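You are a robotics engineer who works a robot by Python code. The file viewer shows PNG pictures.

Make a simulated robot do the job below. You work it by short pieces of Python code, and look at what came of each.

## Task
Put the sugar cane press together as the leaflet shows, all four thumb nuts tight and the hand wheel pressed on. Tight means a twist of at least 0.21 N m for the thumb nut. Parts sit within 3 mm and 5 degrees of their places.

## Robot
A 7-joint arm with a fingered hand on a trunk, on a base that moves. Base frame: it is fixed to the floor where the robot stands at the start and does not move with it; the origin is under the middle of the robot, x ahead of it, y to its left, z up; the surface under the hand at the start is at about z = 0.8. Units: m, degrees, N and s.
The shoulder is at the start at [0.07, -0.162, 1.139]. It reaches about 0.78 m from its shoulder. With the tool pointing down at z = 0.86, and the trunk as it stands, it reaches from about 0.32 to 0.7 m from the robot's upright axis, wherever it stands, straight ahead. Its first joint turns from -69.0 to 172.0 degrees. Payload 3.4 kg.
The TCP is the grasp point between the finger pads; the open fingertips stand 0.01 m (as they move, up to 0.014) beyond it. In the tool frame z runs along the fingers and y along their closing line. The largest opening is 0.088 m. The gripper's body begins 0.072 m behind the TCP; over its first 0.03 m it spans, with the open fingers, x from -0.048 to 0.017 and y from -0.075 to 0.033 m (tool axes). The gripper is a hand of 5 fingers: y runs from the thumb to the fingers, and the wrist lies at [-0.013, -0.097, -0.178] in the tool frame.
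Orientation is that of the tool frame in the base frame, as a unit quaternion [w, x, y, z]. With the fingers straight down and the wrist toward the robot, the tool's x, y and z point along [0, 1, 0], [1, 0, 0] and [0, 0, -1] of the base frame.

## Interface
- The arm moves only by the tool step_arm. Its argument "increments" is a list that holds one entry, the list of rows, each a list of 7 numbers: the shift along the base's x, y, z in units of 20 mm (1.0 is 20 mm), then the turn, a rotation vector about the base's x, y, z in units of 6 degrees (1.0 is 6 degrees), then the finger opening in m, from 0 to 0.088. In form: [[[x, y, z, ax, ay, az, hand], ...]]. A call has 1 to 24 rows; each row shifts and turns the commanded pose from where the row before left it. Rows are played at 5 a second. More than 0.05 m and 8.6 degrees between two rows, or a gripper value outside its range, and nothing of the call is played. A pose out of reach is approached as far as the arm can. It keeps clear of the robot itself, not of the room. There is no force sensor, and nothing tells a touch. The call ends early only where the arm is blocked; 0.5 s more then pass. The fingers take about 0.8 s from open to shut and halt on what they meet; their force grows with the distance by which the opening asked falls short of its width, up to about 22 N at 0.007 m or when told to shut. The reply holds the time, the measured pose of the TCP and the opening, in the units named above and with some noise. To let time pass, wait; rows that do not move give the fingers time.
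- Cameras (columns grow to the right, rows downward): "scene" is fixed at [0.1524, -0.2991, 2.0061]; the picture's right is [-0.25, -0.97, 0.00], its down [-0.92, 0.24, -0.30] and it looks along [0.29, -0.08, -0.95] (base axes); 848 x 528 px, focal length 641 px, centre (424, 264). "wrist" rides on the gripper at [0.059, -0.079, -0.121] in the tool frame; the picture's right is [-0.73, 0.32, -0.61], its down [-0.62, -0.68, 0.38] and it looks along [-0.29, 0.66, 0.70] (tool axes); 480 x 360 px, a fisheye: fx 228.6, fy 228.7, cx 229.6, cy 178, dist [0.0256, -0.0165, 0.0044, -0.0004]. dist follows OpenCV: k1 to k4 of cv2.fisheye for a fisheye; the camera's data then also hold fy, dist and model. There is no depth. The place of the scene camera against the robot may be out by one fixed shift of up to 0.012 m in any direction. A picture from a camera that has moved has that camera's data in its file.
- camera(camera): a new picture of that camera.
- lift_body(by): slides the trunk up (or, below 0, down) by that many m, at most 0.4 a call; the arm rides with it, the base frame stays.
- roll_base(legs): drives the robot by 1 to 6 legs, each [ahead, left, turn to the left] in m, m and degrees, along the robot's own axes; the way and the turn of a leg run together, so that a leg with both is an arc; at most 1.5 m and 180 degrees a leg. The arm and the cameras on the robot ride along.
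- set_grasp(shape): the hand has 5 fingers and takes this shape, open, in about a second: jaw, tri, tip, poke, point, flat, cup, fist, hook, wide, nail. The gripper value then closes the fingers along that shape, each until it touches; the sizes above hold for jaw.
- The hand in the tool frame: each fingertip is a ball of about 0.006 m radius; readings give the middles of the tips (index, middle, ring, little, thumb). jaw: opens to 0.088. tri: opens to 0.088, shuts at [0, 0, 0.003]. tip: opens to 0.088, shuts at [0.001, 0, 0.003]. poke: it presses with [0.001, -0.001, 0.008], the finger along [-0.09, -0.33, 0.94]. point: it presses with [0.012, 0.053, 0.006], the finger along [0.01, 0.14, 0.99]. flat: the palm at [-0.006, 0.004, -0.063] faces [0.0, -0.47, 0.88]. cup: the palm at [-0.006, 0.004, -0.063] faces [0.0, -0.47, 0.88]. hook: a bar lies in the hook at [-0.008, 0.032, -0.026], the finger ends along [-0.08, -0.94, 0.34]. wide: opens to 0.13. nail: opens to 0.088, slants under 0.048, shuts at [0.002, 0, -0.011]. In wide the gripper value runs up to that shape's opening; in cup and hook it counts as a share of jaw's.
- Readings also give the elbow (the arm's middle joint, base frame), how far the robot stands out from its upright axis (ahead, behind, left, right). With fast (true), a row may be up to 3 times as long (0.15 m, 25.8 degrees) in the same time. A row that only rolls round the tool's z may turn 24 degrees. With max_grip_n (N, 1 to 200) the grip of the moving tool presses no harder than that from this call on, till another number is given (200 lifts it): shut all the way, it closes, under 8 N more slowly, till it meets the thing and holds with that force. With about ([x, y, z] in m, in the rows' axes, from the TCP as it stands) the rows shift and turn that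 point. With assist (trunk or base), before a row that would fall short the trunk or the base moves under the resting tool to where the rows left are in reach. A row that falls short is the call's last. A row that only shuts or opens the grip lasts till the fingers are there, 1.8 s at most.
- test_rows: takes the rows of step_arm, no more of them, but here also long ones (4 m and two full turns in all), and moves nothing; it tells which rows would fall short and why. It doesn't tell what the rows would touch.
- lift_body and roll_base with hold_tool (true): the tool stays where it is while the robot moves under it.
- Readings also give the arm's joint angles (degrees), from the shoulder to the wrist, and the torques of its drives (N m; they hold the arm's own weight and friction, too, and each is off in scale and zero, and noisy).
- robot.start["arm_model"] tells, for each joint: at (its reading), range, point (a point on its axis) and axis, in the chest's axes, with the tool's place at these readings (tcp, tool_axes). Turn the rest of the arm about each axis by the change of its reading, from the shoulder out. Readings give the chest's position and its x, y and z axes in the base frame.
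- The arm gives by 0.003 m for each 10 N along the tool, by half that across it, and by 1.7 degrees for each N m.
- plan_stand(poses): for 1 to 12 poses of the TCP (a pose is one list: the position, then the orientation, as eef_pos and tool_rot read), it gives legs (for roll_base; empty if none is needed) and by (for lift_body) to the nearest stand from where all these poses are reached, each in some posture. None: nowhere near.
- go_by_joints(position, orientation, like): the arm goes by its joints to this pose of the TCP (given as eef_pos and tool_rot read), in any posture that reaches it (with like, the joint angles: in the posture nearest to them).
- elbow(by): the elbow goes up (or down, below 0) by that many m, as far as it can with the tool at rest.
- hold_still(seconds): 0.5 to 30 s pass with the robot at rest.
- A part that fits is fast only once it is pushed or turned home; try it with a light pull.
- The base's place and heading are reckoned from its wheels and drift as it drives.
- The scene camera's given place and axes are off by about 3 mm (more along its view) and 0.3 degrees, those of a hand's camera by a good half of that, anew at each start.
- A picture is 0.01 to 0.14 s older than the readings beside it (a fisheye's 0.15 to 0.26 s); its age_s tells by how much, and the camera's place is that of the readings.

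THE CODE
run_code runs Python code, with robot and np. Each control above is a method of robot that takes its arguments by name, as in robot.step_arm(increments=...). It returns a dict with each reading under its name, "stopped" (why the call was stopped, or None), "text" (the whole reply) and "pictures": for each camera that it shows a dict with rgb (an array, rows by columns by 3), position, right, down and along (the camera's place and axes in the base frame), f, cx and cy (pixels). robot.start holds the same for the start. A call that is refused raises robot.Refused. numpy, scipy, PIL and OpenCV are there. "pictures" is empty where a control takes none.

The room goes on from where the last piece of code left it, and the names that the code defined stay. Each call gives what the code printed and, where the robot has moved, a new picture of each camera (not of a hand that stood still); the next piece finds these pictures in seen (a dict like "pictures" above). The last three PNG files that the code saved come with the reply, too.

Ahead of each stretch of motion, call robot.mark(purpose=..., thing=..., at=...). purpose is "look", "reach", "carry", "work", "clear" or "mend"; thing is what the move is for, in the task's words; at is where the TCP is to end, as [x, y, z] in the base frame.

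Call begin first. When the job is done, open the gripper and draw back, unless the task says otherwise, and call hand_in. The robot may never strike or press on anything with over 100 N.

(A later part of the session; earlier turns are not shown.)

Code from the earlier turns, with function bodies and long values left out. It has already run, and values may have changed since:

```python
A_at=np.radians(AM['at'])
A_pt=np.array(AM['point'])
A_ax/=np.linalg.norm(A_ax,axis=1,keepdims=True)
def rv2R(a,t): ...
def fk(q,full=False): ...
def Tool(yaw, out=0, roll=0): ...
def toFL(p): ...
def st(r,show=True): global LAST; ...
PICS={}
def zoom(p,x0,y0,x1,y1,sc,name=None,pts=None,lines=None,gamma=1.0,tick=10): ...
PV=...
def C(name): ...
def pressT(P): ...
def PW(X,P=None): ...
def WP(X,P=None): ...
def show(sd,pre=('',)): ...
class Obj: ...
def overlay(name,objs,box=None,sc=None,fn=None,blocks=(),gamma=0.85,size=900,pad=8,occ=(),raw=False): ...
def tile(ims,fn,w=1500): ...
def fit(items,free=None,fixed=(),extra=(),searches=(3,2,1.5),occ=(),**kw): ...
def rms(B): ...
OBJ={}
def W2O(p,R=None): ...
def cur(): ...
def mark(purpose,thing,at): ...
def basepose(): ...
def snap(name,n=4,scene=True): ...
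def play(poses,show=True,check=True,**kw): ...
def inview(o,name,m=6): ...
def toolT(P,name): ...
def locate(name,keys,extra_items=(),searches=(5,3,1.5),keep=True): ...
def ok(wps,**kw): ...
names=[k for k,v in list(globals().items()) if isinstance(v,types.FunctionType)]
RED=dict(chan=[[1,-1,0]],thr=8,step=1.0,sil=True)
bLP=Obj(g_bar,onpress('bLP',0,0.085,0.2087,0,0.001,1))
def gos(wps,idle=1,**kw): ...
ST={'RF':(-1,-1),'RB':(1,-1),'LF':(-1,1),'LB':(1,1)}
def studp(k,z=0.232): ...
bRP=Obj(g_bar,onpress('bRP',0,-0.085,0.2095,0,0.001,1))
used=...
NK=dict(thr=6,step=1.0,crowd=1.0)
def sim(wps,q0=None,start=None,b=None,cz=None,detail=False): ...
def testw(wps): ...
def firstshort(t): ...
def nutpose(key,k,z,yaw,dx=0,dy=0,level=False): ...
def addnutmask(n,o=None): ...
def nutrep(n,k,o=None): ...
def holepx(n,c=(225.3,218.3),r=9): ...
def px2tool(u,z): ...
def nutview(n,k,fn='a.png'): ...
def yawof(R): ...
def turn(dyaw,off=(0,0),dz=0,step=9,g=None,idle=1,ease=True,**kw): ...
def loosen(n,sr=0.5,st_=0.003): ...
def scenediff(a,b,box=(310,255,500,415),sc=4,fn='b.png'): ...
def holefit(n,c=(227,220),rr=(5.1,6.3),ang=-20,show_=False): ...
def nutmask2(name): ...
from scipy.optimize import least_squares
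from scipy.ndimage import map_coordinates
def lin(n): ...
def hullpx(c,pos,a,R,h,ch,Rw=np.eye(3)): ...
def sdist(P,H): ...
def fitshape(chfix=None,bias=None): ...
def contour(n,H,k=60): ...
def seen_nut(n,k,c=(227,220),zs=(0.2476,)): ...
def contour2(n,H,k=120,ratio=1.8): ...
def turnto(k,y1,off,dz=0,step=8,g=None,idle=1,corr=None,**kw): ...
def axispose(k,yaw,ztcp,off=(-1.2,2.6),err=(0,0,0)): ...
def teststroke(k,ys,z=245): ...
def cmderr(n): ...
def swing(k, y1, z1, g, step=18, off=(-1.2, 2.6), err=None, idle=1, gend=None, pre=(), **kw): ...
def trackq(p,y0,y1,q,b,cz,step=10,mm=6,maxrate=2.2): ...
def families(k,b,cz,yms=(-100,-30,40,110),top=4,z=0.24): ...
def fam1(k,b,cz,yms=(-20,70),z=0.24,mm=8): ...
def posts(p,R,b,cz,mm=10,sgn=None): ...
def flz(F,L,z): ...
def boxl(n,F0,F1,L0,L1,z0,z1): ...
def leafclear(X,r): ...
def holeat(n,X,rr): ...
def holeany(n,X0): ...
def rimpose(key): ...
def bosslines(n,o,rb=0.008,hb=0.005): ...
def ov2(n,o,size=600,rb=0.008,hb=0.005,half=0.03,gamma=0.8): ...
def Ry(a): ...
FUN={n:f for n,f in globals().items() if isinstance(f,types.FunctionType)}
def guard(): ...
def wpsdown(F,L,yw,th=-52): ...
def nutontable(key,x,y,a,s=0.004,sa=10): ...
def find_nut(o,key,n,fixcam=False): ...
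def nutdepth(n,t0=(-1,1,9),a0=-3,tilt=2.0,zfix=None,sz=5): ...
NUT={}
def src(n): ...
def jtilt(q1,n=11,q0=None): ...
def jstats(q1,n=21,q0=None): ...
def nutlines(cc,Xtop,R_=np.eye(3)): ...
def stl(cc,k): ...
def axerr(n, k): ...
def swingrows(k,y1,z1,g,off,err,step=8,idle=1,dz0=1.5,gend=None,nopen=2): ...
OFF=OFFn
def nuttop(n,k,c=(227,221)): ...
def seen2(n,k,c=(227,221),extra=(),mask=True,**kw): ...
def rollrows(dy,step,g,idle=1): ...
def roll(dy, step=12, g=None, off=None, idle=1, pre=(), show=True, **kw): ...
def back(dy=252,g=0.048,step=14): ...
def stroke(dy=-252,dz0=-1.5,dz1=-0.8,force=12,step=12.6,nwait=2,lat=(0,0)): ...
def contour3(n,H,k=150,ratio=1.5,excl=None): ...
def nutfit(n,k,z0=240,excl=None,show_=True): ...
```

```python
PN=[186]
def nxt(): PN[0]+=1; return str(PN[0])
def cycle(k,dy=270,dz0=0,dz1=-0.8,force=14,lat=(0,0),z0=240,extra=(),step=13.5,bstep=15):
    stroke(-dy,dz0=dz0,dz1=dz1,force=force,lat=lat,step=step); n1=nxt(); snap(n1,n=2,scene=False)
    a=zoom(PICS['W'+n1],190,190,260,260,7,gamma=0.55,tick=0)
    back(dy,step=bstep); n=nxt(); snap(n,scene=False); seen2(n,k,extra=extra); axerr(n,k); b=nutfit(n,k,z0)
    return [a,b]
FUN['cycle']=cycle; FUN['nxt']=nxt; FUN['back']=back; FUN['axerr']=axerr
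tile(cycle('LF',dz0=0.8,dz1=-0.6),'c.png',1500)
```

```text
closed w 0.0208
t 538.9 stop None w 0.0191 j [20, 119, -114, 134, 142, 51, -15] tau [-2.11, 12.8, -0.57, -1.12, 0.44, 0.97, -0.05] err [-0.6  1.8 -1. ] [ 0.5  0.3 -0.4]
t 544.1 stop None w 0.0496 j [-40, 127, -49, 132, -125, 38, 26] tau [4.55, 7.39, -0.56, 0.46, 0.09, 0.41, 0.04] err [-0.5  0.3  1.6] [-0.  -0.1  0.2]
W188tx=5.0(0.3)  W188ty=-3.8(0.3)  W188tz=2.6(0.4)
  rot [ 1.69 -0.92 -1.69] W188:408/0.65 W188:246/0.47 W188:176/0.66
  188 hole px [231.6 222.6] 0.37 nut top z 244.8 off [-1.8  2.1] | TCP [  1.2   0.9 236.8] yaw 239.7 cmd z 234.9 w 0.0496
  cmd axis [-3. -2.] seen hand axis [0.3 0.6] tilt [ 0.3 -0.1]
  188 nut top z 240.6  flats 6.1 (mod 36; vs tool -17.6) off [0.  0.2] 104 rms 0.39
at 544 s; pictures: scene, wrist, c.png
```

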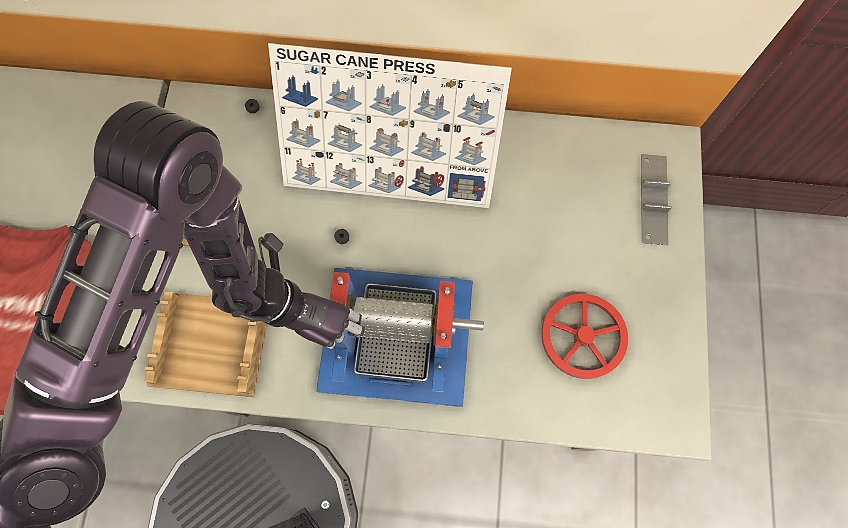

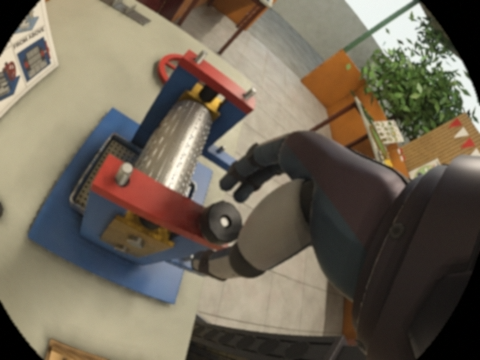

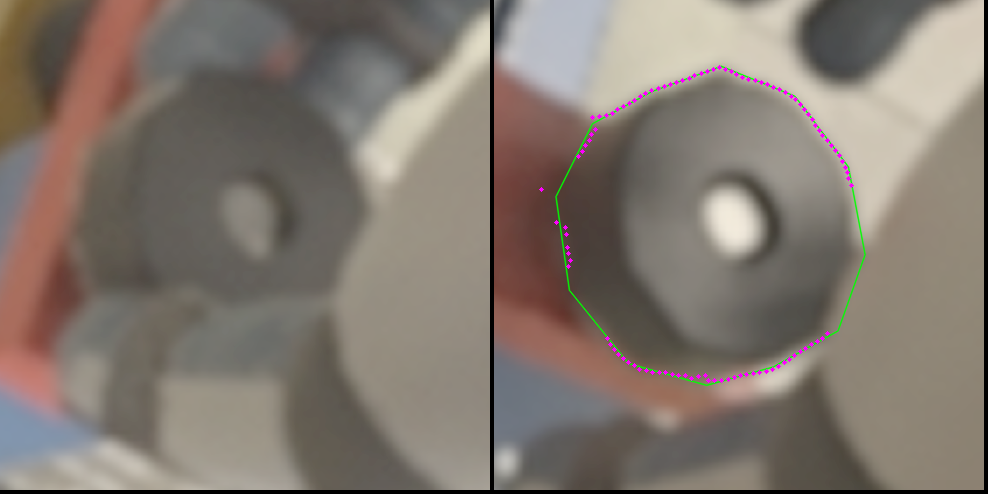

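```python
def seen2(n,k,c=(227,221),extra=(),mask=True,hole=False,**kw):
    if mask: addnutmask(n)
    PV['W'+n+'tx']=0.003; loosen(n,0.8,0.004)
    locate('W'+n,['press'],extra_items=[(o,'W'+n,RED) for o in(bLP,bRP) if inview(o,'W'+n)]+list(extra),searches=(5,4,4,3,3,2,2,1.5),keep=False)
    if hole: return nuttop(n,k,c)
    R,t=toolT(PV,'W'+n); print('  TCP',((WP(t)-WP(studp(k,0)))*1e3).round(1),'yaw',round(yawof(R)%360,1),'cmd z',round(WP(cur()[0])[2]*1e3,1))
FUN['seen2']=seen2
tile(cycle('LF',dz0=0,dz1=-0.8),'c.png',1500)
```

```text
closed w 0.0192
t 551.0 stop None w 0.0175 j [19, 118, -114, 134, 142, 51, -15] tau [-2.49, 10.51, -1.67, -1.16, 0.59, 0.39, -0.13] err [1.6 0.7 0.1] [ 0.2 -0.1  0.1]
t 556.5 stop None w 0.0487 j [-40, 127, -49, 132, -125, 39, 26] tau [3.75, 7.51, -0.22, -0.08, 0.13, 0.31, -0.04] err [0.8 0.8 0.4] [-0.  -0.1  0.2]
W190tx=2.8(0.3)  W190ty=0.8(0.3)  W190tz=1.7(0.4)
  rot [ 0.14  0.23 -0.08] W190:372/0.45 W190:254/0.67 W190:172/0.66
  TCP [  0.7   0.9 235.1] yaw 242.1 cmd z 234.1
  cmd axis [-3. -2.] seen hand axis [-0.2  0.5] tilt [ 0.2 -0.2]
  190 nut top z 239.1  flats 22.4 (mod 36; vs tool -3.7) off [-0.  0.] 123 rms 0.24
at 556 s; pictures: scene, wrist, c.png
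```

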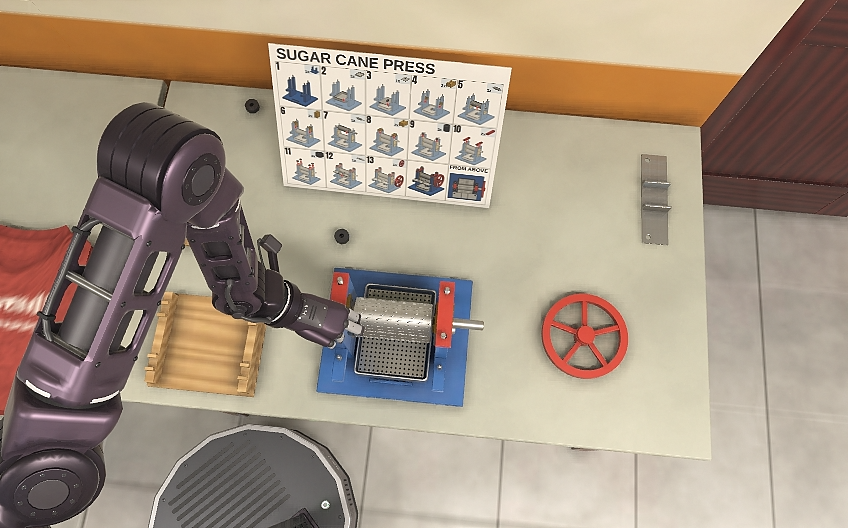

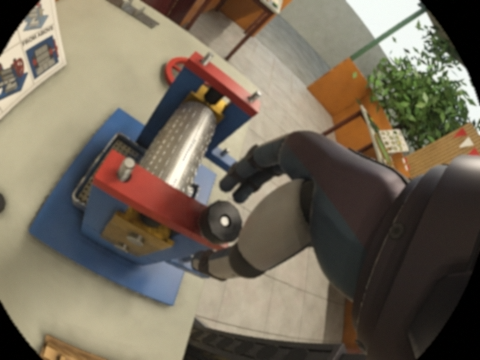

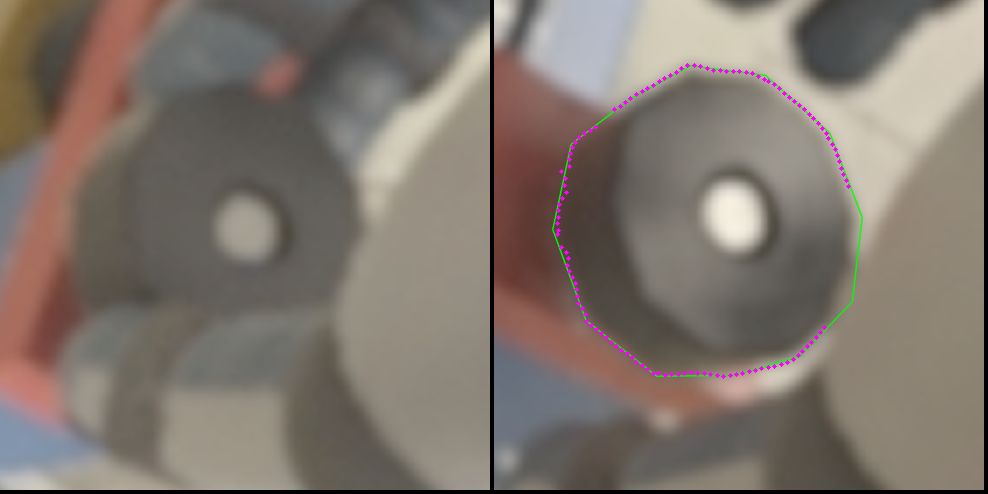

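```python
tile(cycle('LF',dz0=0,dz1=-0.8,force=18,z0=238),'c.png',1500)
```

```text
closed w 0.0202
t 563.7 stop None w 0.0174 j [19, 118, -114, 134, 141, 51, -15] tau [-3.35, 12.8, -1.86, -2.43, 1.18, 1.14, 0.1] err [-0.7  3.6 -1.5] [0.  0.2 0.7]
t 569.2 stop None w 0.0471 j [-41, 127, -48, 132, -124, 38, 25] tau [4.06, 7.86, -0.35, -0.18, 0.11, 0.32, -0.04] err [0.6 0.8 0.4] [-0.1  0.1  0.2]
W192tx=4.0(0.3)  W192ty=-1.8(0.3)  W192tz=0.8(0.4)
  rot [ 0.09  0.24 -0.29] W192:367/0.52 W192:249/0.69 W192:171/0.78
  TCP [  2.    0.9 233.9] yaw 241.9 cmd z 233.3
  cmd axis [-3. -2.] seen hand axis [1.1 0.5] tilt [ 0.1 -0.1]
  192 nut top z 238.4  flats 28.4 (mod 36; vs tool 2.5) off [0.1 0.1] 111 rms 0.32
at 569 s; pictures: scene, wrist, c.png
```

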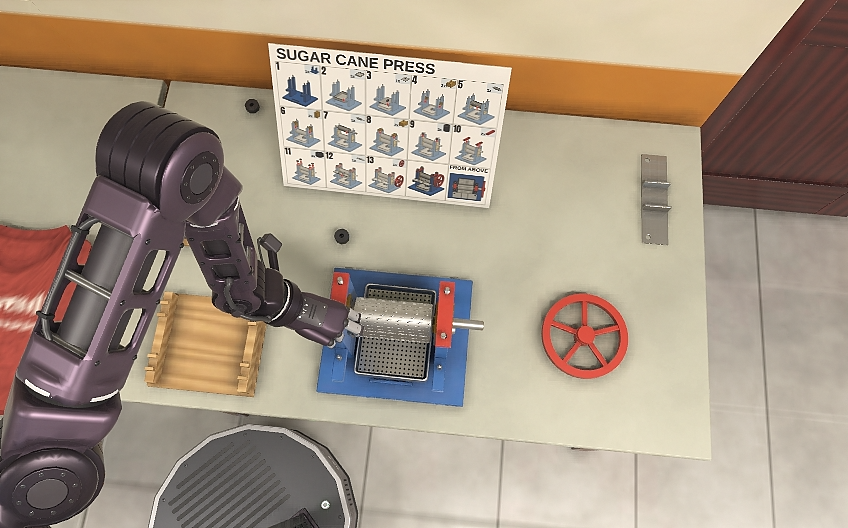

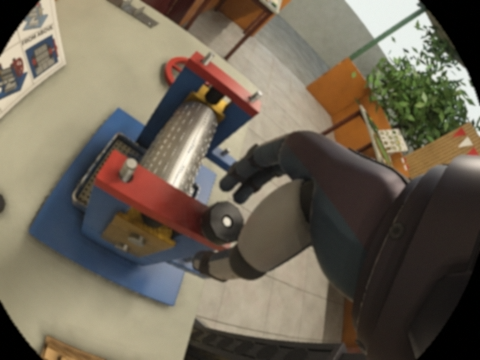

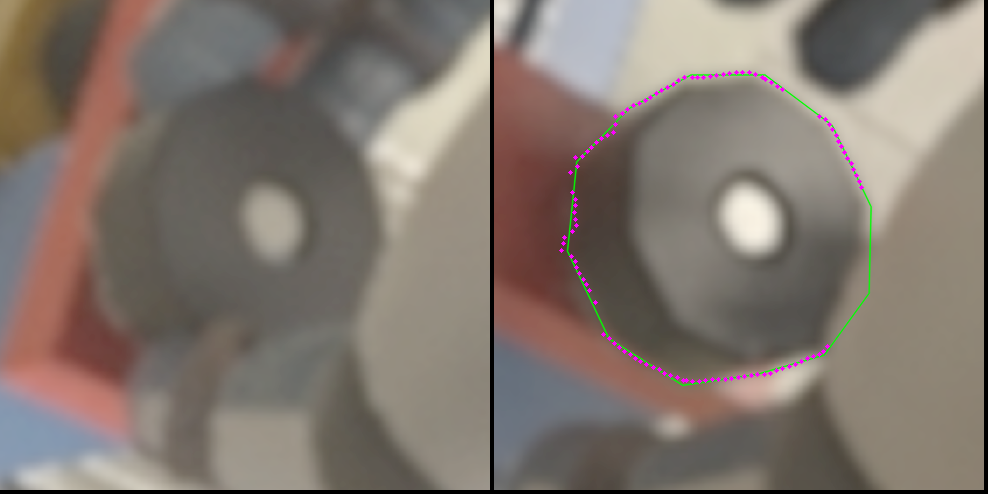

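```python
for n in ('183','185','187','189','191'):
    r=PICS['W'+n]['read']; print(n,(np.array(r['fingertips'])[[0,1,4]]*1e3).round(1).tolist(),r['joint torques'])
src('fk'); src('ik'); print(robot.start['arm_model'] if len(str(robot.start['arm_model']))<2500 else '')
```

```text
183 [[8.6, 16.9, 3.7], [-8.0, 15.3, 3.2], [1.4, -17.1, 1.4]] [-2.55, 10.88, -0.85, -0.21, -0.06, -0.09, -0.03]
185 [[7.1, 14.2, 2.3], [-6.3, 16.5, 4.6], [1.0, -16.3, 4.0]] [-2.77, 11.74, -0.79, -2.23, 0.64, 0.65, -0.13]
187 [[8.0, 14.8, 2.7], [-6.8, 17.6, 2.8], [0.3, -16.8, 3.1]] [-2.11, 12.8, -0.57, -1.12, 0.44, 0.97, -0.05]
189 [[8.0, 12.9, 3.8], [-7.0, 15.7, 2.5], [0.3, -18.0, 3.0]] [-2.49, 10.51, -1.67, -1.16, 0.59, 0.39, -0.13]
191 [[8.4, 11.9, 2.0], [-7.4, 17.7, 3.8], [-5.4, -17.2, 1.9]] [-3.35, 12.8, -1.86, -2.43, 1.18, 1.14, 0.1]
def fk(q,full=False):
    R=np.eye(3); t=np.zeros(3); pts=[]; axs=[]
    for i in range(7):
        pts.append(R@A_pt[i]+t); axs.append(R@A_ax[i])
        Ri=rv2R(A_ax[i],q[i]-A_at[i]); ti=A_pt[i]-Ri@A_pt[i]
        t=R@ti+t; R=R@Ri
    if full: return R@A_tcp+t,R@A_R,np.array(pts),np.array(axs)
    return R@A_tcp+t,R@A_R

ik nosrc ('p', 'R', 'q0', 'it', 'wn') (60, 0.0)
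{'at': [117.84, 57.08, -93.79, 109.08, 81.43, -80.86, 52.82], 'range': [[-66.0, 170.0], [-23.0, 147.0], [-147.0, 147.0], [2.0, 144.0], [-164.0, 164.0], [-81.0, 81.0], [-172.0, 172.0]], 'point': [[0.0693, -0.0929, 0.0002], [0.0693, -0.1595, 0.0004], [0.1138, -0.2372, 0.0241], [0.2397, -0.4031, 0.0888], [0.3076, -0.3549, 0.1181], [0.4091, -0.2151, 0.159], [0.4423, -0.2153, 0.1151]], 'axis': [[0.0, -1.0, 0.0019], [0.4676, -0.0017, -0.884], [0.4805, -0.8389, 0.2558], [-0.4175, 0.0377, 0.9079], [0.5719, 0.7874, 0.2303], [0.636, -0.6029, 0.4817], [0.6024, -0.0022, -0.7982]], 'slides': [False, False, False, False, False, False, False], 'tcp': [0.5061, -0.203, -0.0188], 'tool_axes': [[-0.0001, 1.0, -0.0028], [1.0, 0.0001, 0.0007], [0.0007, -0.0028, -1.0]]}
at 569 s; pictures: none, as the robot has not moved
```

```python
def readtau(n=8):
    T=[]; Fs=[]
    for i in range(n):
        r=robot.camera(camera='wrist')
        if 'joint torques' not in r: print('no readings in camera reply'); return np.array(LAST['joint torques']),np.array(LAST['fingertips'])
        T.append(r['joint torques']); Fs.append(r['fingertips'])
    T=np.array(T); print('   tau sd',T.std(0).round(2)); return T.mean(0),np.mean(Fs,0)
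def wrench(dt,q=None):
    q=np.radians(LAST['joint angles'] if q is None else q); p,R,pts,axs=fk(q,True)
    J=np.array([np.r_[np.cross(a,p-o),a] for a,o in zip(axs,pts)])   # tau = J w ; w = wrench of the hand on the nut
    sd=np.array([0.6,0.6,0.4,0.4,0.1,0.1,0.06]); prior=np.diag(1/np.array([20,20,20,0.1,0.1,2]))
    A=np.vstack([J/sd[:,None],prior]); w=np.linalg.lstsq(A,np.r_[dt/sd,np.zeros(6)],rcond=None)[0]; s=np.sqrt(np.diag(np.linalg.inv(A.T@A)))
    print('   F',w[:3].round(1),'Mz %.2f +- %.2f'%(w[5],s[5]),'res',(dt-J@w).round(2)); return w
FUN['readtau']=readtau; FUN['wrench']=wrench
stroke(-66,dz0=0,dz1=0,force=200,step=6,nwait=3,lat=(-0.7,-0.3)); T1,F1=readtau(); print(T1.round(2),(F1[[0,1,4]]*1e3).round(1).tolist()); n=nxt(); snap(n,n=2,scene=False)
tile([zoom(PICS['W'+n],190,190,260,260,7,gamma=0.55,tick=0)],'c.png',1500)
```

```text
closed w 0.0198
t 575.0 stop None w 0.0103 j [-25, 119, -57, 108, -44, 46, -3] tau [7.28, 11.9, 6.74, -2.42, 0.7, -1.54, -0.24] err [-7.  -3.2  0. ] [0.3 0.2 0.1]
no readings in camera reply
[ 7.28 11.9   6.74 -2.42  0.7  -1.54 -0.24] [[6.7, 7.3, 2.0], [-7.6, 12.0, 3.0], [13.2, 7.0, -5.7]]
at 576 s; pictures: scene, wrist, c.png
```

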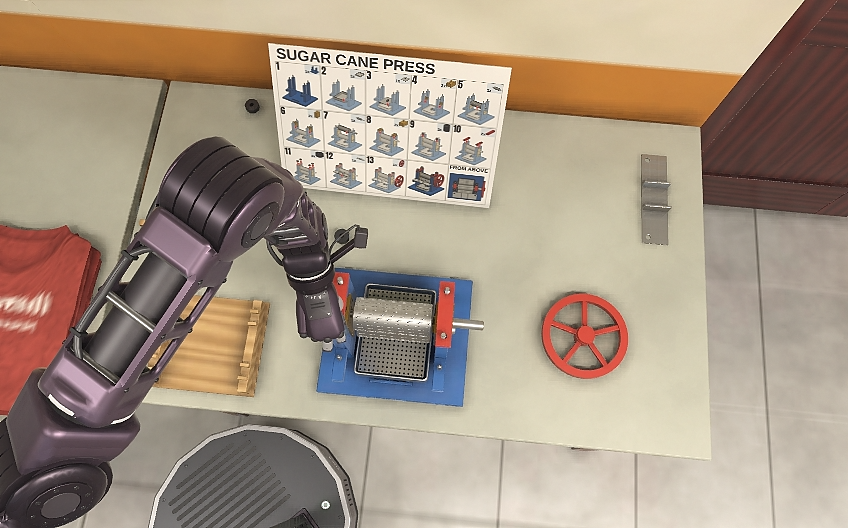

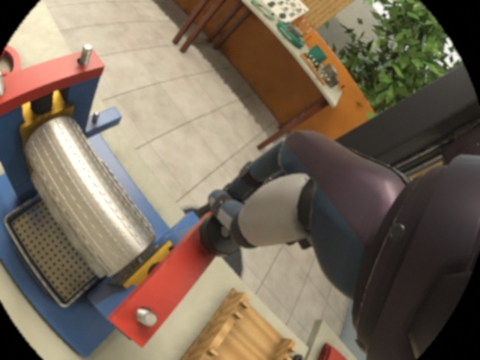

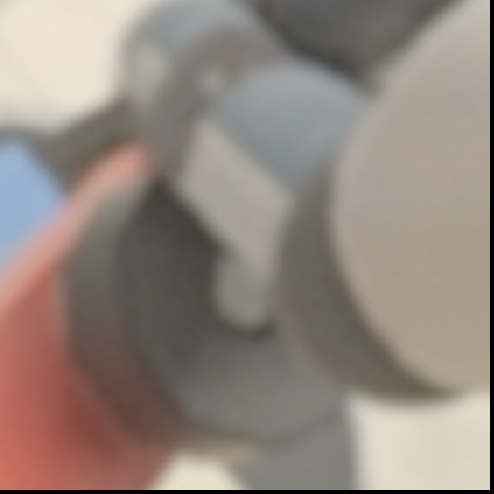

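```python
p,R=cur(); T1=np.array(LAST['joint torques']); q1=LAST['joint angles']
mark('mend','thumb nut',p+[0,0,0.012])
play([(*W2O(p+[0,0,0.004],R),0.025),(*W2O(p+[0,0,0.010],R),0.04),(*W2O(p+[0,0,0.012],R),0.05),(*W2O(p+[0,0,0.012],R),0.05),(*W2O(p+[0,0,0.012],R),0.05)],max_grip_n=14)
wrench(T1-np.array(LAST['joint torques']),q1)
n=nxt(); snap(n); seen2(n,'LF'); axerr(n,'LF'); b=nutfit(n,'LF',238)
tile([b,zoom(PICS['W'+n],170,190,260,280,6,gamma=0.55,tick=0)],'c.png',1500)
```

```text
t 577.9 stop None pos [0.3872, -0.2258, 1.0475] q [0.001, -0.674, 0.739, 0.0] w 0.0509 
  j [-23.1, 120.6, -58.2, 109.0, -42.9, 46.7, -4.5] tau [3.48, 10.45, 0.43, -1.47, -0.15, 0.49, -0.01] elb [0.4245, -0.179, 1.4768] base [0.1235, 0.1692, 23.4] cz 1.3593
  rows 5 err mm [-1.  -0.1  0.5] deg [ 0.08 -0.08 -0.04]
   F [13.9  0.9 -0.4] Mz -0.06 +- 0.08 res [-0.65  0.05  0.53  0.24 -0.06  0.    0.03]
W194tx=3.5(0.3)  W194ty=-0.5(0.4)  W194tz=1.6(0.3)
  rot [ 0.31 -0.06 -0.01] W194:338/0.67 W194:268/0.23 W194:196/0.67
  TCP [  1.4  -1.5 245.9] yaw 175.9 cmd z 245.3
  cmd axis [-3.7 -2.3] seen hand axis [ 0.7 -0.9] tilt [ 0.3 -0.1]
  194 nut top z 239.0  flats 9.7 (mod 36; vs tool 13.8) off [0.5 0. ] 62 rms 0.53
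at 578 s; pictures: scene, wrist, c.png
```

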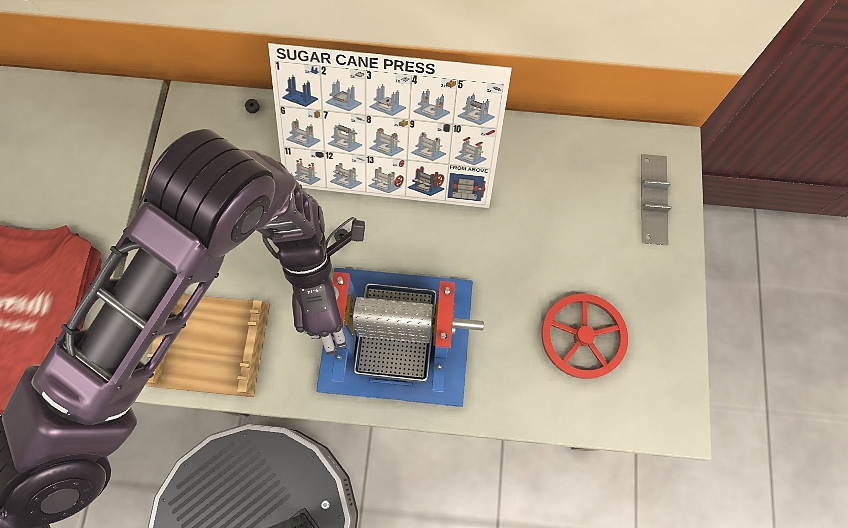

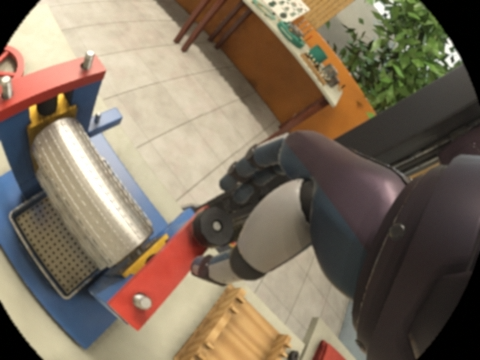

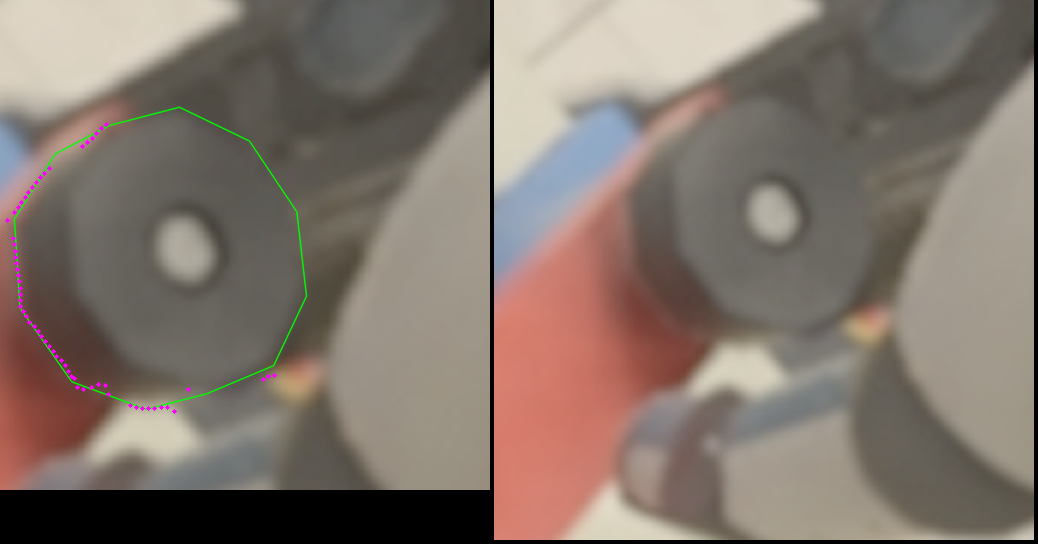

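```python
def links(q):
    R=np.eye(3); t=np.zeros(3); pts=[]; axs=[]; Rs=[]
    for i in range(7):
        pts.append(R@A_pt[i]+t); axs.append(R@A_ax[i]); Ri=rv2R(A_ax[i],q[i]-A_at[i]); ti=A_pt[i]-Ri@A_pt[i]; t=R@ti+t; R=R@Ri; Rs.append(R)
    return pts,axs,Rs
def greg(qd,i):
    pts,axs,Rs=links(np.radians(qd)); g=np.array([0,0,9.81]); v=np.cross(g,axs[i])   # tau = (r x g).a = r.(g x a)
    return np.r_[np.concatenate([Rs[k].T@v for k in range(i,7)]),1.0]
RD=[(k,P_['read']) for k,P_ in PICS.items() if k[0]=='W' and 'read' in P_ and 'joint torques' in P_['read']]
seenq=set(); D=[]
for k,r in RD:
    key=tuple(r['joint torques'])
    if key in seenq: continue
    seenq.add(key); D.append((k,r['joint angles'],r['joint torques'],r['gripper_width']))
print(len(D)); GM=[]
for i in range(7):
    A=np.array([greg(d[1],i) for d in D]); y=np.array([d[2][i] for d in D]); s=[0.6,0.6,0.4,0.3,0.1,0.1,0.05][i]
    r=least_squares(lambda x:np.r_[(A@x-y)/s,x*0.2],np.zeros(A.shape[1]),loss='cauchy',f_scale=1.0) if False else None
    w=np.ones(len(y))
    for it in range(30):
        x=np.linalg.solve((A*w[:,None]).T@A+1e-3*np.eye(A.shape[1]),(A*w[:,None]).T@y); e=(y-A@x)/s; w=1/(1+e**2)
    GM.append(x); print(i+1,'mad',round(np.median(np.abs(y-A@x))*1.48,2))
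def grav(q): return np.array([greg(q,i)@GM[i] for i in range(7)])
def wr(r=None):
    r=LAST if r is None else r; return wrench(np.array(r['joint torques'])-grav(r['joint angles']),r['joint angles'])
FUN.update(wr=wr,grav=grav,greg=greg,links=links)
for n in ('173','174','177','178','179','180','182','183','184','185','187','189','190','191','192','193','194'): print(n,end=' '); wr(PICS['W'+n]['read'])
```

```text
189
1 mad 0.53
2 mad 0.49
3 mad 0.36
4 mad 0.34
5 mad 0.1
6 mad 0.11
7 mad 0.04
173    F [-0.5  0.3  0.3] Mz 0.01 +- 0.08 res [ 0.35 -0.27 -0.15  0.3  -0.07  0.02  0.03]
174    F [-0.4  0.3 -3.3] Mz -0.02 +- 0.08 res [-0.32  0.56 -0.11 -0.35  0.06 -0.06 -0.03]
177    F [ 0.2  0.1 -0.2] Mz -0.01 +- 0.08 res [ 0.16  0.18 -0.26 -0.02 -0.01 -0.03  0.  ]
178    F [ 1.1  0.2 -2.2] Mz -0.04 +- 0.08 res [-0.19  0.34 -0.14 -0.08  0.   -0.03 -0.  ]
179    F [-0.  -1.7 -4.7] Mz -0.06 +- 0.08 res [ 0.06 -0.04 -0.26 -0.06  0.03  0.01 -0.02]
180    F [-3.4 -2.  -4.7] Mz -0.04 +- 0.08 res [ 0.16  0.15  0.12  0.19  0.04 -0.01 -0.02]
182    F [-0.4 -0.6 -1.8] Mz 0.05 +- 0.08 res [-0.43  0.09  0.28 -0.12  0.04  0.01 -0.01]
183    F [-2.9  0.9  0.9] Mz 0.01 +- 0.08 res [ 1.04  1.04  0.27 -0.25 -0.01 -0.11  0.01]
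184    F [ 0.5 -0.2  0. ] Mz -0.04 +- 0.08 res [ 0.05 -0.23  0.06  0.14 -0.02  0.02  0.01]
185    F [-2.7 -4.9 -1.3] Mz -0.09 +- 0.08 res [ 0.68  0.55  0.2   0.18  0.05 -0.04 -0.02]
187    F [-3.2 -2.8  3.7] Mz -0.10 +- 0.08 res [ 1.03  0.97  0.35  0.02  0.07 -0.08 -0.02]
189    F [-4.  -2.8 -2.8] Mz -0.06 +- 0.08 res [ 0.96  0.44 -0.04 -0.    0.03 -0.03 -0.01]
190    F [-0.4 -0.1 -1.4] Mz -0.03 +- 0.08 res [-0.45  0.36  0.24 -0.33  0.08 -0.02 -0.03]
191    F [-5.4 -5.6  1.1] Mz -0.40 +- 0.08 res [ 0.48  0.51  0.18 -0.01  0.03 -0.04 -0.01]
192    F [-0.1 -0.1 -0.5] Mz -0.02 +- 0.08 res [-0.36  0.56  0.05 -0.39  0.08 -0.05 -0.03]
193    F [13.4  0.8 -1.1] Mz -0.06 +- 0.08 res [-0.68 -0.02  0.47  0.08 -0.04  0.01  0.02]
194    F [-0.6 -0.  -0.9] Mz 0.00 +- 0.08 res [-0.01 -0.05 -0.07 -0.13  0.02  0.   -0.01]
at 578 s; pictures: none, as the robot has not moved
```

```python
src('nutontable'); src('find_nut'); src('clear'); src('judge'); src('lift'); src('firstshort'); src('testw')
print(OBJ.keys())
b0=basepose()
for nm,xy in (('nD',(0.4648,0.2107)),('nA',(0.617,-0.251))):
    p_=np.array([*xy,0.8142]); 
    for cz in (1.359,1.29,1.22):
        out=[]
        for yaw in range(-180,180,20):
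            ps_=posts(p_,Tool(yaw),b0,cz,mm=10)
            for sg in (1,-1):
                c_=[x for x in ps_ if x[0][5]*sg>0 and x[2]>15]
                if c_: x=max(c_,key=lambda x:x[1]); out.append((yaw,x[0],x[1],x[2]))
        print(nm,cz)
        for o_ in out: print('    ',o_)
```

```text
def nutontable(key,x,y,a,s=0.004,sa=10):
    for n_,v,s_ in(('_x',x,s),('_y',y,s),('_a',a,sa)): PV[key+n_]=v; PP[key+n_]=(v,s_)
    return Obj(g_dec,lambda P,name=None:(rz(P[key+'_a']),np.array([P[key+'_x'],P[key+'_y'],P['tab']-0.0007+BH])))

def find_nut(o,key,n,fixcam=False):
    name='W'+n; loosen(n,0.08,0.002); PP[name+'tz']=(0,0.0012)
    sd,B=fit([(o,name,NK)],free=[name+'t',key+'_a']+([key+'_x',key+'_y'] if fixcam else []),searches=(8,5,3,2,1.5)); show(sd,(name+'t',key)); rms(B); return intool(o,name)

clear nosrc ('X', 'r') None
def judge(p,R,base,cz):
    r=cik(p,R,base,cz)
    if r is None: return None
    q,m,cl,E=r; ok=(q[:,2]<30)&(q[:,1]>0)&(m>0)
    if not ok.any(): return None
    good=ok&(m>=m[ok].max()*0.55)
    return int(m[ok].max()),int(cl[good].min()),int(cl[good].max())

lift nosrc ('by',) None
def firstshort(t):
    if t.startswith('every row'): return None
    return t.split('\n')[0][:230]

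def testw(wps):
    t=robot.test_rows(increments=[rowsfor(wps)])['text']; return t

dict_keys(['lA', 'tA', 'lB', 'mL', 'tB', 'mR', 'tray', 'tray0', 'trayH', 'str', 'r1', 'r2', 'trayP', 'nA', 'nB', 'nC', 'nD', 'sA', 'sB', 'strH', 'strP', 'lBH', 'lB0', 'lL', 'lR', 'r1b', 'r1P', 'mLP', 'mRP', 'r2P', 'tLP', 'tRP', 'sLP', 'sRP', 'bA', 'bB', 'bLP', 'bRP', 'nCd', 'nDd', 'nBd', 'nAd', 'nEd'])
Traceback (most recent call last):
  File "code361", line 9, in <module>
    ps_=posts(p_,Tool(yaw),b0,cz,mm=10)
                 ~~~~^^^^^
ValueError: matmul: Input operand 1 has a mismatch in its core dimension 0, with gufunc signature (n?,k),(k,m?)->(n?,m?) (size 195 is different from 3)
at 578 s; pictures: none, as the robot has not moved
```

```python
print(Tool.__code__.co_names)
GD=D; D=np.array([[0,1,0],[1,0,0],[0,0,-1.]])
print(Tool(0),Tool(90).round(2))
used=set()
for nm,f in list(globals().items()):
    if callable(f) and hasattr(f,'__code__') and f.__globals__ is globals():
        def names(c):
            s=set(i.argval for i in __import__('dis').get_instructions(c) if i.opname=='LOAD_GLOBAL')
            for k_ in c.co_consts:
                if hasattr(k_,'co_names'): s|=names(k_)
            return s
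        for g_ in names(f.__code__):
            if len(g_)<=2: used.add((g_,nm))
from collections import defaultdict
dd=defaultdict(list)
for g_,nm in used: dd[g_].append(nm)
print({k_:(v_[:6] if len(v_)<8 else len(v_)) for k_,v_ in dd.items()})
```

```text
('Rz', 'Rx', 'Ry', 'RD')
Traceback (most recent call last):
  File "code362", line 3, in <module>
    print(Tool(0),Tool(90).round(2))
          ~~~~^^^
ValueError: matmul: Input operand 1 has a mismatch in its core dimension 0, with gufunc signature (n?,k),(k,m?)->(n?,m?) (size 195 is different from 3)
at 578 s; pictures: none, as the robot has not moved
```

```python
RD=np.array([[0,1,0],[1,0,0],[0,0,-1.]])
print(Tool(0),Tool(176).round(3),cur()[1].round(3))
import dis
def gnames(c):
    s=set(i.argval for i in dis.get_instructions(c) if i.opname=='LOAD_GLOBAL')
    for k_ in c.co_consts:
        if hasattr(k_,'co_names'): s|=gnames(k_)
    return s
from collections import defaultdict
dd=defaultdict(list)
for nm,f in list(globals().items()):
    if hasattr(f,'__code__') and f.__globals__ is globals():
        for g_ in gnames(f.__code__):
            if len(g_)<=3 and g_ in globals() and not callable(globals()[g_]): dd[g_].append(nm)
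print({k_:(v_[:5] if len(v_)<6 else len(v_)) for k_,v_ in dd.items()})
```

```text
[[ 0.  1.  0.]
 [ 1.  0.  0.]
 [ 0.  0. -1.]] [[-0.07  -0.998  0.   ]
 [-0.998  0.07   0.   ]
 [ 0.     0.    -1.   ]] [[-0.07  -0.998  0.   ]
 [-0.998  0.07   0.   ]
 [ 0.     0.    -1.   ]]
{'np': 161, 'cv2': 14, 'A_R': ['fk'], 'RD': ['Tool'], 'fv': ['FL', 'toFL'], 'lv': ['FL', 'toFL', 'carryblock', 'carryblock2'], 'PP': 12, 'PV': 65, 'STP': ['standT', 'newstand', 'drive'], 'pp': ['plate', 'stud', 'pin', 'rib'], 'OBJ': 9, 'CMD': 18, 'OFF': ['roll', 'axerr'], 'YAW': ['roll', 'turnto', 'swing', 'swingrows'], '_q4': ['cik'], 'E_': ['cik'], 'WT': ['cik'], 'W_': ['cik'], '_d4': ['cik'], 'S_': ['cik'], '_R0': ['cik'], 'DK': ['locate'], 'BK': ['locate'], 'OCC': ['locate', 'held_and_press'], 'G0': ['dotblock', 'wpsdown'], 'GP': ['dotblock'], 'o': ['sc2'], 'BR': ['fit_held', 'held_and_press'], 'WK': ['fit_held', 'held_and_press', 'look', 'pickblock'], 'H': 11, 'tl': ['leaf'], 'bl': ['leaf'], 'br': ['leaf'], 'RK': ['rlook'], 'R': ['keepR', 'carryw'], 'to': ['keepR'], 'Rp': ['barp'], 'ST': 8, 'YS': ['span'], 'NK': ['nut_on_table', 'seenut', 'find_nut'], 'p': ['carryw'], 'hn': ['seenut', 'addnutmask', 'nutrep', 'nutview'], 'bLP': ['seen_nut', 'seen2'], 'RED': ['seen_nut', 'seen2'], 'bRP': ['seen_nut', 'seen2'], 'NUT': ['nutdepth', 'nutfit'], 'BH': ['nutdepth', 'nutontable'], 'FUN': ['guard'], 'RS': ['wpsdown'], 'PN': ['nxt'], 'GM': ['grav'], 'dis': ['gnames']}
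at 578 s; pictures: none, as the robot has not moved
```

```python
b0=basepose()
for nm,xy in (('nD',(0.4648,0.2107)),('nA',(0.617,-0.251))):
    p_=np.array([*xy,0.8142]); 
    for cz in (1.359,1.27):
        out=[]
        for yaw in range(-180,180,20):
            ps_=posts(p_,Tool(yaw),b0,cz,mm=10)
            for sg in (1,-1):
                c_=[x for x in ps_ if x[0][5]*sg>0 and x[2]>15]
                if c_: x=max(c_,key=lambda x:x[1]); out.append((yaw,x[0],x[1],x[2]))
        print(nm,cz)
        for o_ in out: print('    ',o_)
```

```text
nD 1.359
     (-180, [60, 23, -123, 64, -58, 56, 49], 24, 91)
     (-180, [60, 23, -123, 64, 122, -56, -131], 24, 91)
     (-160, [62, 16, -129, 62, -61, 62, 39], 18, 91)
     (-160, [62, 16, -129, 62, 119, -62, -141], 18, 91)
     (-140, [64, 11, -135, 62, -65, 65, 30], 12, 91)
     (-140, [64, 11, -135, 62, 115, -65, -150], 12, 91)
     (-120, [63, 8, -134, 65, -79, 70, 24], 10, 91)
     (-120, [63, 8, -134, 65, 101, -70, -156], 10, 91)
     (0, [-17, 4, -20, 100, 148, 58, -124], 16, 91)
     (0, [-17, 4, -20, 100, -32, -58, 56], 22, 91)
     (20, [-17, 13, -23, 102, -18, -50, 39], 31, 91)
     (40, [-3, 35, -47, 101, -6, -44, 47], 37, 91)
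     (60, [-16, 13, -10, 99, -151, 48, 147], 12, 91)
     (60, [34, 47, -98, 99, -11, -33, 73], 44, 91)
     (80, [-6, 30, -28, 95, -133, 44, 140], 31, 91)
     (80, [28, 48, -86, 95, 26, -19, 18], 49, 91)
     (100, [18, 44, -64, 89, -108, 33, 128], 43, 91)
     (100, [32, 46, -87, 89, 77, -21, -45], 55, 91)
     (120, [43, 43, -98, 82, -75, 29, 99], 48, 91)
     (120, [43, 43, -98, 82, 105, -29, -81], 48, 91)
     (140, [51, 37, -108, 75, -63, 39, 77], 39, 91)
     (140, [51, 37, -108, 75, 117, -39, -103], 39, 91)
     (160, [56, 30, -116, 69, -58, 48, 62], 31, 91)
     (160, [56, 30, -116, 69, 122, -48, -118], 31, 91)
nD 1.27
     (-180, [74, 31, -125, 87, -60, 56, 62], 21, 91)
     (-180, [74, 31, -125, 87, 120, -56, -118], 21, 91)
     (-160, [77, 24, -131, 85, -61, 62, 50], 16, 91)
     (-160, [77, 24, -131, 85, 119, -62, -130], 16, 91)
     (-140, [79, 17, -136, 85, -64, 65, 40], 10, 91)
     (-140, [79, 17, -136, 85, 116, -65, -140], 10, 91)
     (20, [-22, 3, -12, 122, -13, -65, 18], 16, 91)
     (40, [20, 51, -75, 122, -3, -61, 69], 20, 50)
     (60, [53, 53, -113, 120, -3, -43, 76], 24, 91)
     (80, [-8, 34, -22, 115, -136, 59, 152], 20, 70)
     (80, [57, 55, -114, 115, 12, -26, 49], 28, 91)
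     (100, [12, 49, -48, 109, -116, 49, 141], 31, 42)
     (100, [50, 56, -100, 109, 62, -24, -18], 34, 91)
     (120, [53, 52, -100, 103, -88, 33, 120], 41, 91)
     (120, [53, 52, -100, 103, 92, -33, -60], 41, 91)
     (140, [63, 46, -111, 97, -71, 40, 94], 36, 91)
     (140, [63, 46, -111, 97, 109, -40, -86], 36, 91)
     (160, [69, 39, -119, 91, -63, 49, 76], 28, 91)
     (160, [69, 39, -119, 91, 117, -49, -104], 28, 91)
nA 1.359
     (-100, [42, 50, -117, 30, -92, 47, -53], 27, 91)
     (-100, [42, 50, -117, 30, 88, -47, 127], 27, 91)
     (-80, [38, 59, -104, 47, -123, 41, -48], 40, 75)
     (-80, [38, 59, -104, 47, 57, -41, 132], 39, 75)
     (-60, [41, 63, -116, 54, -142, 30, -39], 21, 53)
     (-60, [19, 64, -74, 54, 32, -37, 123], 44, 38)
     (-40, [20, 66, -85, 55, 13, -22, 132], 40, 16)
nA 1.27
     (-120, [65, 63, -129, 51, -87, 62, -39], 18, 91)
     (-120, [65, 63, -129, 51, 93, -62, 141], 18, 91)
     (-100, [59, 71, -116, 65, -112, 60, -40], 21, 76)
     (-100, [59, 71, -116, 65, 68, -60, 140], 21, 76)
     (-80, [57, 76, -115, 74, -128, 52, -44], 28, 57)
     (-80, [57, 76, -115, 74, 52, -52, 136], 28, 57)
     (-60, [53, 80, -113, 79, -144, 42, -48], 19, 34)
     (-60, [24, 81, -78, 79, 34, -46, 125], 35, 25)
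     (40, [45, 71, -136, 36, 47, 53, 55], 11, 17)
     (40, [45, 71, -136, 36, -133, -53, -125], 11, 17)
at 578 s; pictures: none, as the robot has not moved
```

```python
oD=nutontable('qD',0.4648,0.2107,30)
print([k for k in PICS if k[0]=='S'][-12:])
sd,B=fit([(oD,'S172',NK)] if 'S172' in PICS else [],free=['qD_x','qD_y','qD_a'],searches=(4,3,2,1.5)); show(sd,('qD',)); rms(B)
pD=np.array([PV['qD_x'],PV['qD_y'],0.8142]); print(toFL(pD))
yD=138
wp=[(cur()[0]+[0,0,0.03],Tool(174),0.044),(flz(0.47,0.05,0.27),Tool(165),0.044),(flz(0.45,0.22,0.19),Tool(150),0.044),(flz(0.385,0.33,0.11),Tool(yD),0.044),(pD+[0,0,0.04],Tool(yD),0.044)]
print(testw(wp)); print(sim(wp+[(pD,Tool(yD))],detail=True))
tile([overlay('S172',[oD],pad=14,size=500)],'c.png',600)
```

```text
['S176', 'S177', 'S178', 'S179', 'S180', 'S181', 'S182', 'S183', 'S184', 'S185', 'S186', 'S194']


[0.3635 0.3582 0.8142]
every row is in reach
fingertips at the last pose, as now bent (base frame): [[0.446, 0.217, 0.851], [0.456, 0.228, 0.85], [0.492, 0.213, 0.901], [0.5, 0.219, 0.907], [0.497, 0.18, 0.851]]
    [-21 123 -60 109 -41  48  -6] 24 109
    [-19 125 -62 110 -39  50  -7] 22 122
    [-21 125 -57 110 -38  51  -3] 22 124
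    [-23 125 -51 111 -37  52   2] 22 129
    [-25 125 -46 111 -36  53   6] 22 138
    [-27 125 -40 110 -34  54  10] 22 148
    [-30 124 -35 110 -33  55  14] 23 154
    [-34 124 -29 110 -32  54  19] 23 152
    [-39 123 -23 110 -32  52  23] 24 153
    [-44 123 -18 110 -31  50  26] 22 156
    [-49 124 -12 109 -30  48  30] 17 162
    [-54 125  -6 109 -28  46  32] 12 170
    [-59 127  -1 108 -26  44  34] 7 181
    [-64 128   4 106 -24  42  36] 2 193
    [-66 131   7 105 -20  40  37] 0 216
    [-66 134   8 105 -16  36  36] 0 237
    [-66 137   9 105 -10  33  34] 0 258
    [-66 141   9 105  -3  30  31] 0 277
    [-66 144  10 105   5  27  27] 0 296
    [-66 147  10 105  13  24  23] 0 300
    [-66 147  12 105  20  22  20] 0 304
    [-66 147  14 105  25  20  17] 0 309
    [-66 147  15 105  28  19  14] 0 314
    [-66 147  17 104  32  17  11] 0 319
    [-66 147  18 103  36  15   6] 0 321
    [-66 147  19 103  40  15   1] 0 321
    [-66 147  19 102  45  15  -4] 0 321
(array([-66.    , 147.    ,  18.694 , 101.7608,  45.2039,  14.8422,  -4.4929]), {'m': 0, 'c': 109, 'e': 297, 'l': 343})
Traceback (most recent call last):
  File "code365", line 8, in <module>
    tile([overlay('S172',[oD],pad=14,size=500)],'c.png',600)
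          ~~~~~~~^^^^^^^^^^^^^^^^^^^^^^^^^^^^^
KeyError: 'S172'
at 578 s; pictures: scene, wrist
```

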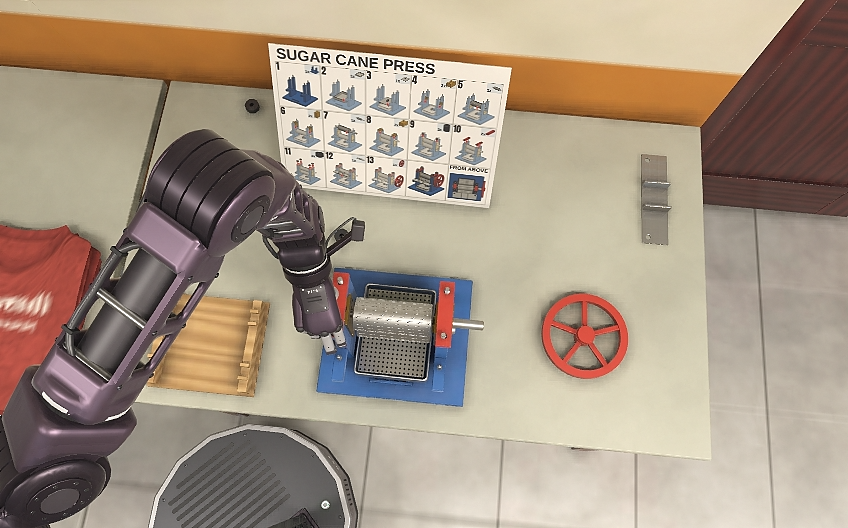

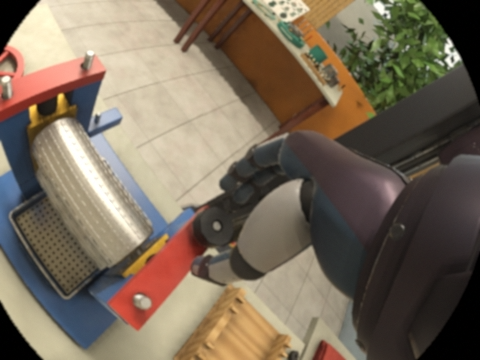

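```python
for nm in ('S171','S170','S169','S168','S167'):
    if nm in PICS:
        sd,B=fit([(oD,nm,NK)],free=['qD_x','qD_y','qD_a'],searches=(4,3,2,1.5)); print(nm,end=' '); show(sd,('qD',)); rms(B); break
pD=np.array([PV['qD_x'],PV['qD_y'],0.8142]); print(toFL(pD))
b0=basepose(); cz0=LAST['chest position'][2]
qup=sim(wp[:1])[0]
for x in posts(pD+[0,0,0.06],Tool(yD),b0,cz0,sgn=1): print(x,jstats(x[0],q0=qup))
print(ok(wp))
Hb,RHb=axispose('LB',280,257,OFF)
for x in posts(Hb,RHb,b0,cz0,sgn=1,mm=5): print(x)
print(fam1('LB',b0,cz0))
```

```text
S170 qD_a=30.78(2.35)  qD_x=463.6(0.2)  qD_y=209.2(0.2)
S170:70/0.16
[0.3629 0.3564 0.8142]
([71, 39, -130, 91, -50, 27, 80], 16, 151, [0.53, -0.01, 1.26]) {'dev': 114, 'sink': 17, 'clear': -36, 'tilt': 9, 'leaf': 330}
([65, 42, -120, 91, -61, 32, 87], 26, 151, [0.52, -0.03, 1.24]) {'dev': 112, 'sink': 16, 'clear': -38, 'tilt': 7, 'leaf': 326}
([59, 44, -110, 91, -70, 38, 91], 37, 151, [0.51, -0.04, 1.23]) {'dev': 112, 'sink': 15, 'clear': -38, 'tilt': 5, 'leaf': 322}
([51, 46, -99, 91, -77, 44, 94], 37, 151, [0.49, -0.05, 1.21]) {'dev': 109, 'sink': 11, 'clear': -39, 'tilt': 4, 'leaf': 320}
([44, 46, -87, 91, -83, 50, 96], 31, 151, [0.48, -0.06, 1.19]) {'dev': 109, 'sink': 12, 'clear': -40, 'tilt': 3, 'leaf': 317}
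([36, 45, -76, 91, -88, 56, 96], 25, 151, [0.46, -0.06, 1.17]) {'dev': 105, 'sink': 10, 'clear': -40, 'tilt': 3, 'leaf': 316}
([29, 43, -65, 91, -94, 62, 96], 19, 138, [0.44, -0.07, 1.15]) {'dev': 103, 'sink': 10, 'clear': -39, 'tilt': 3, 'leaf': 316}
([23, 41, -55, 91, -98, 68, 95], 12, 125, [0.42, -0.06, 1.14]) {'dev': 97, 'sink': 9, 'clear': -38, 'tilt': 3, 'leaf': 315}
(True, 'every row is in reach')
([-20, 124, -61, 129, -149, 45, -1], 15, 107, [0.42, -0.16, 1.5])
([-9, 121, -66, 129, -145, 49, -9], 15, 107, [0.39, -0.18, 1.49])
([3, 119, -72, 129, -143, 54, -17], 15, 107, [0.36, -0.2, 1.48])
([17, 117, -80, 129, -141, 59, -25], 15, 107, [0.34, -0.22, 1.47])
([32, 116, -88, 129, -140, 63, -31], 15, 107, [0.31, -0.23, 1.45])
([47, 117, -97, 129, -140, 68, -38], 12, 107, [0.29, -0.24, 1.43])
([61, 118, -105, 129, -140, 73, -44], 7, 107, [0.26, -0.25, 1.41])
(315, -35, 280, [-33, 125, -55, 127, -154, 43, 10], [-6, 119, -84, 125, 155, 44, -3])
at 578 s; pictures: scene, wrist
```

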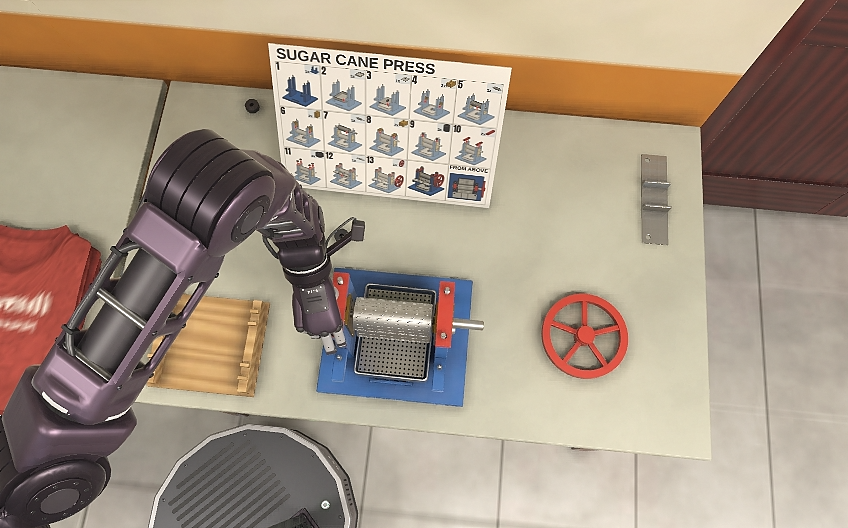

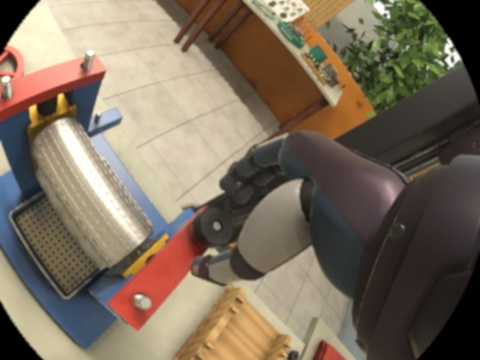

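```python
wp=[(cur()[0]+[0,0,0.025],Tool(174),0.044),(flz(0.47,0.05,0.27),Tool(165),0.044),(flz(0.45,0.22,0.19),Tool(150),0.044),(flz(0.385,0.33,0.11),Tool(yD),0.044),(pD+[0,0,0.035],Tool(yD),0.044)]
wret=[(pD+[0,0,0.05],Tool(yD),0.0),(flz(0.42,0.28,0.16),Tool(150),0.0),(flz(0.50,0.12,0.27),Tool(185),0.0),(flz(0.52,0.0,0.285),Tool(235),0.0),(axispose('LB',270,272,OFF)[0],Tool(270),0.0),(*axispose('LB',275,255,OFF),0.0)]
t_=testw(wp+[(pD,Tool(yD),0.044)]+wret); print(t_)
if t_.startswith('every'):
    mark('reach','thumb nut',pD)
    gos(wp,idle=1,v=0.04,vend=0.015); n=nxt(); snap(n); print(n); find_nut(oD,'qD',n)
    tile([overlay('W'+n,[oD],pad=25,size=600)],'c.png',700)
```

```text
would fall short: row 9, 10, 11, 12 (row 9: joint 3, 6 at its end (1 is at the shoulder); short by 0.039 m and 6.0 degrees; another posture of the arm reaches the last pose; with assist the robot looks for a place from which the rows are in reach)
fingertips at the last pose, as now bent (base frame): [[0.47, -0.28, 1.054], [0.455, -0.281, 1.053], [0.439, -0.246, 1.104], [0.429, -0.245, 1.11], [0.458, -0.218, 1.054]]
at 578 s; pictures: scene, wrist
```

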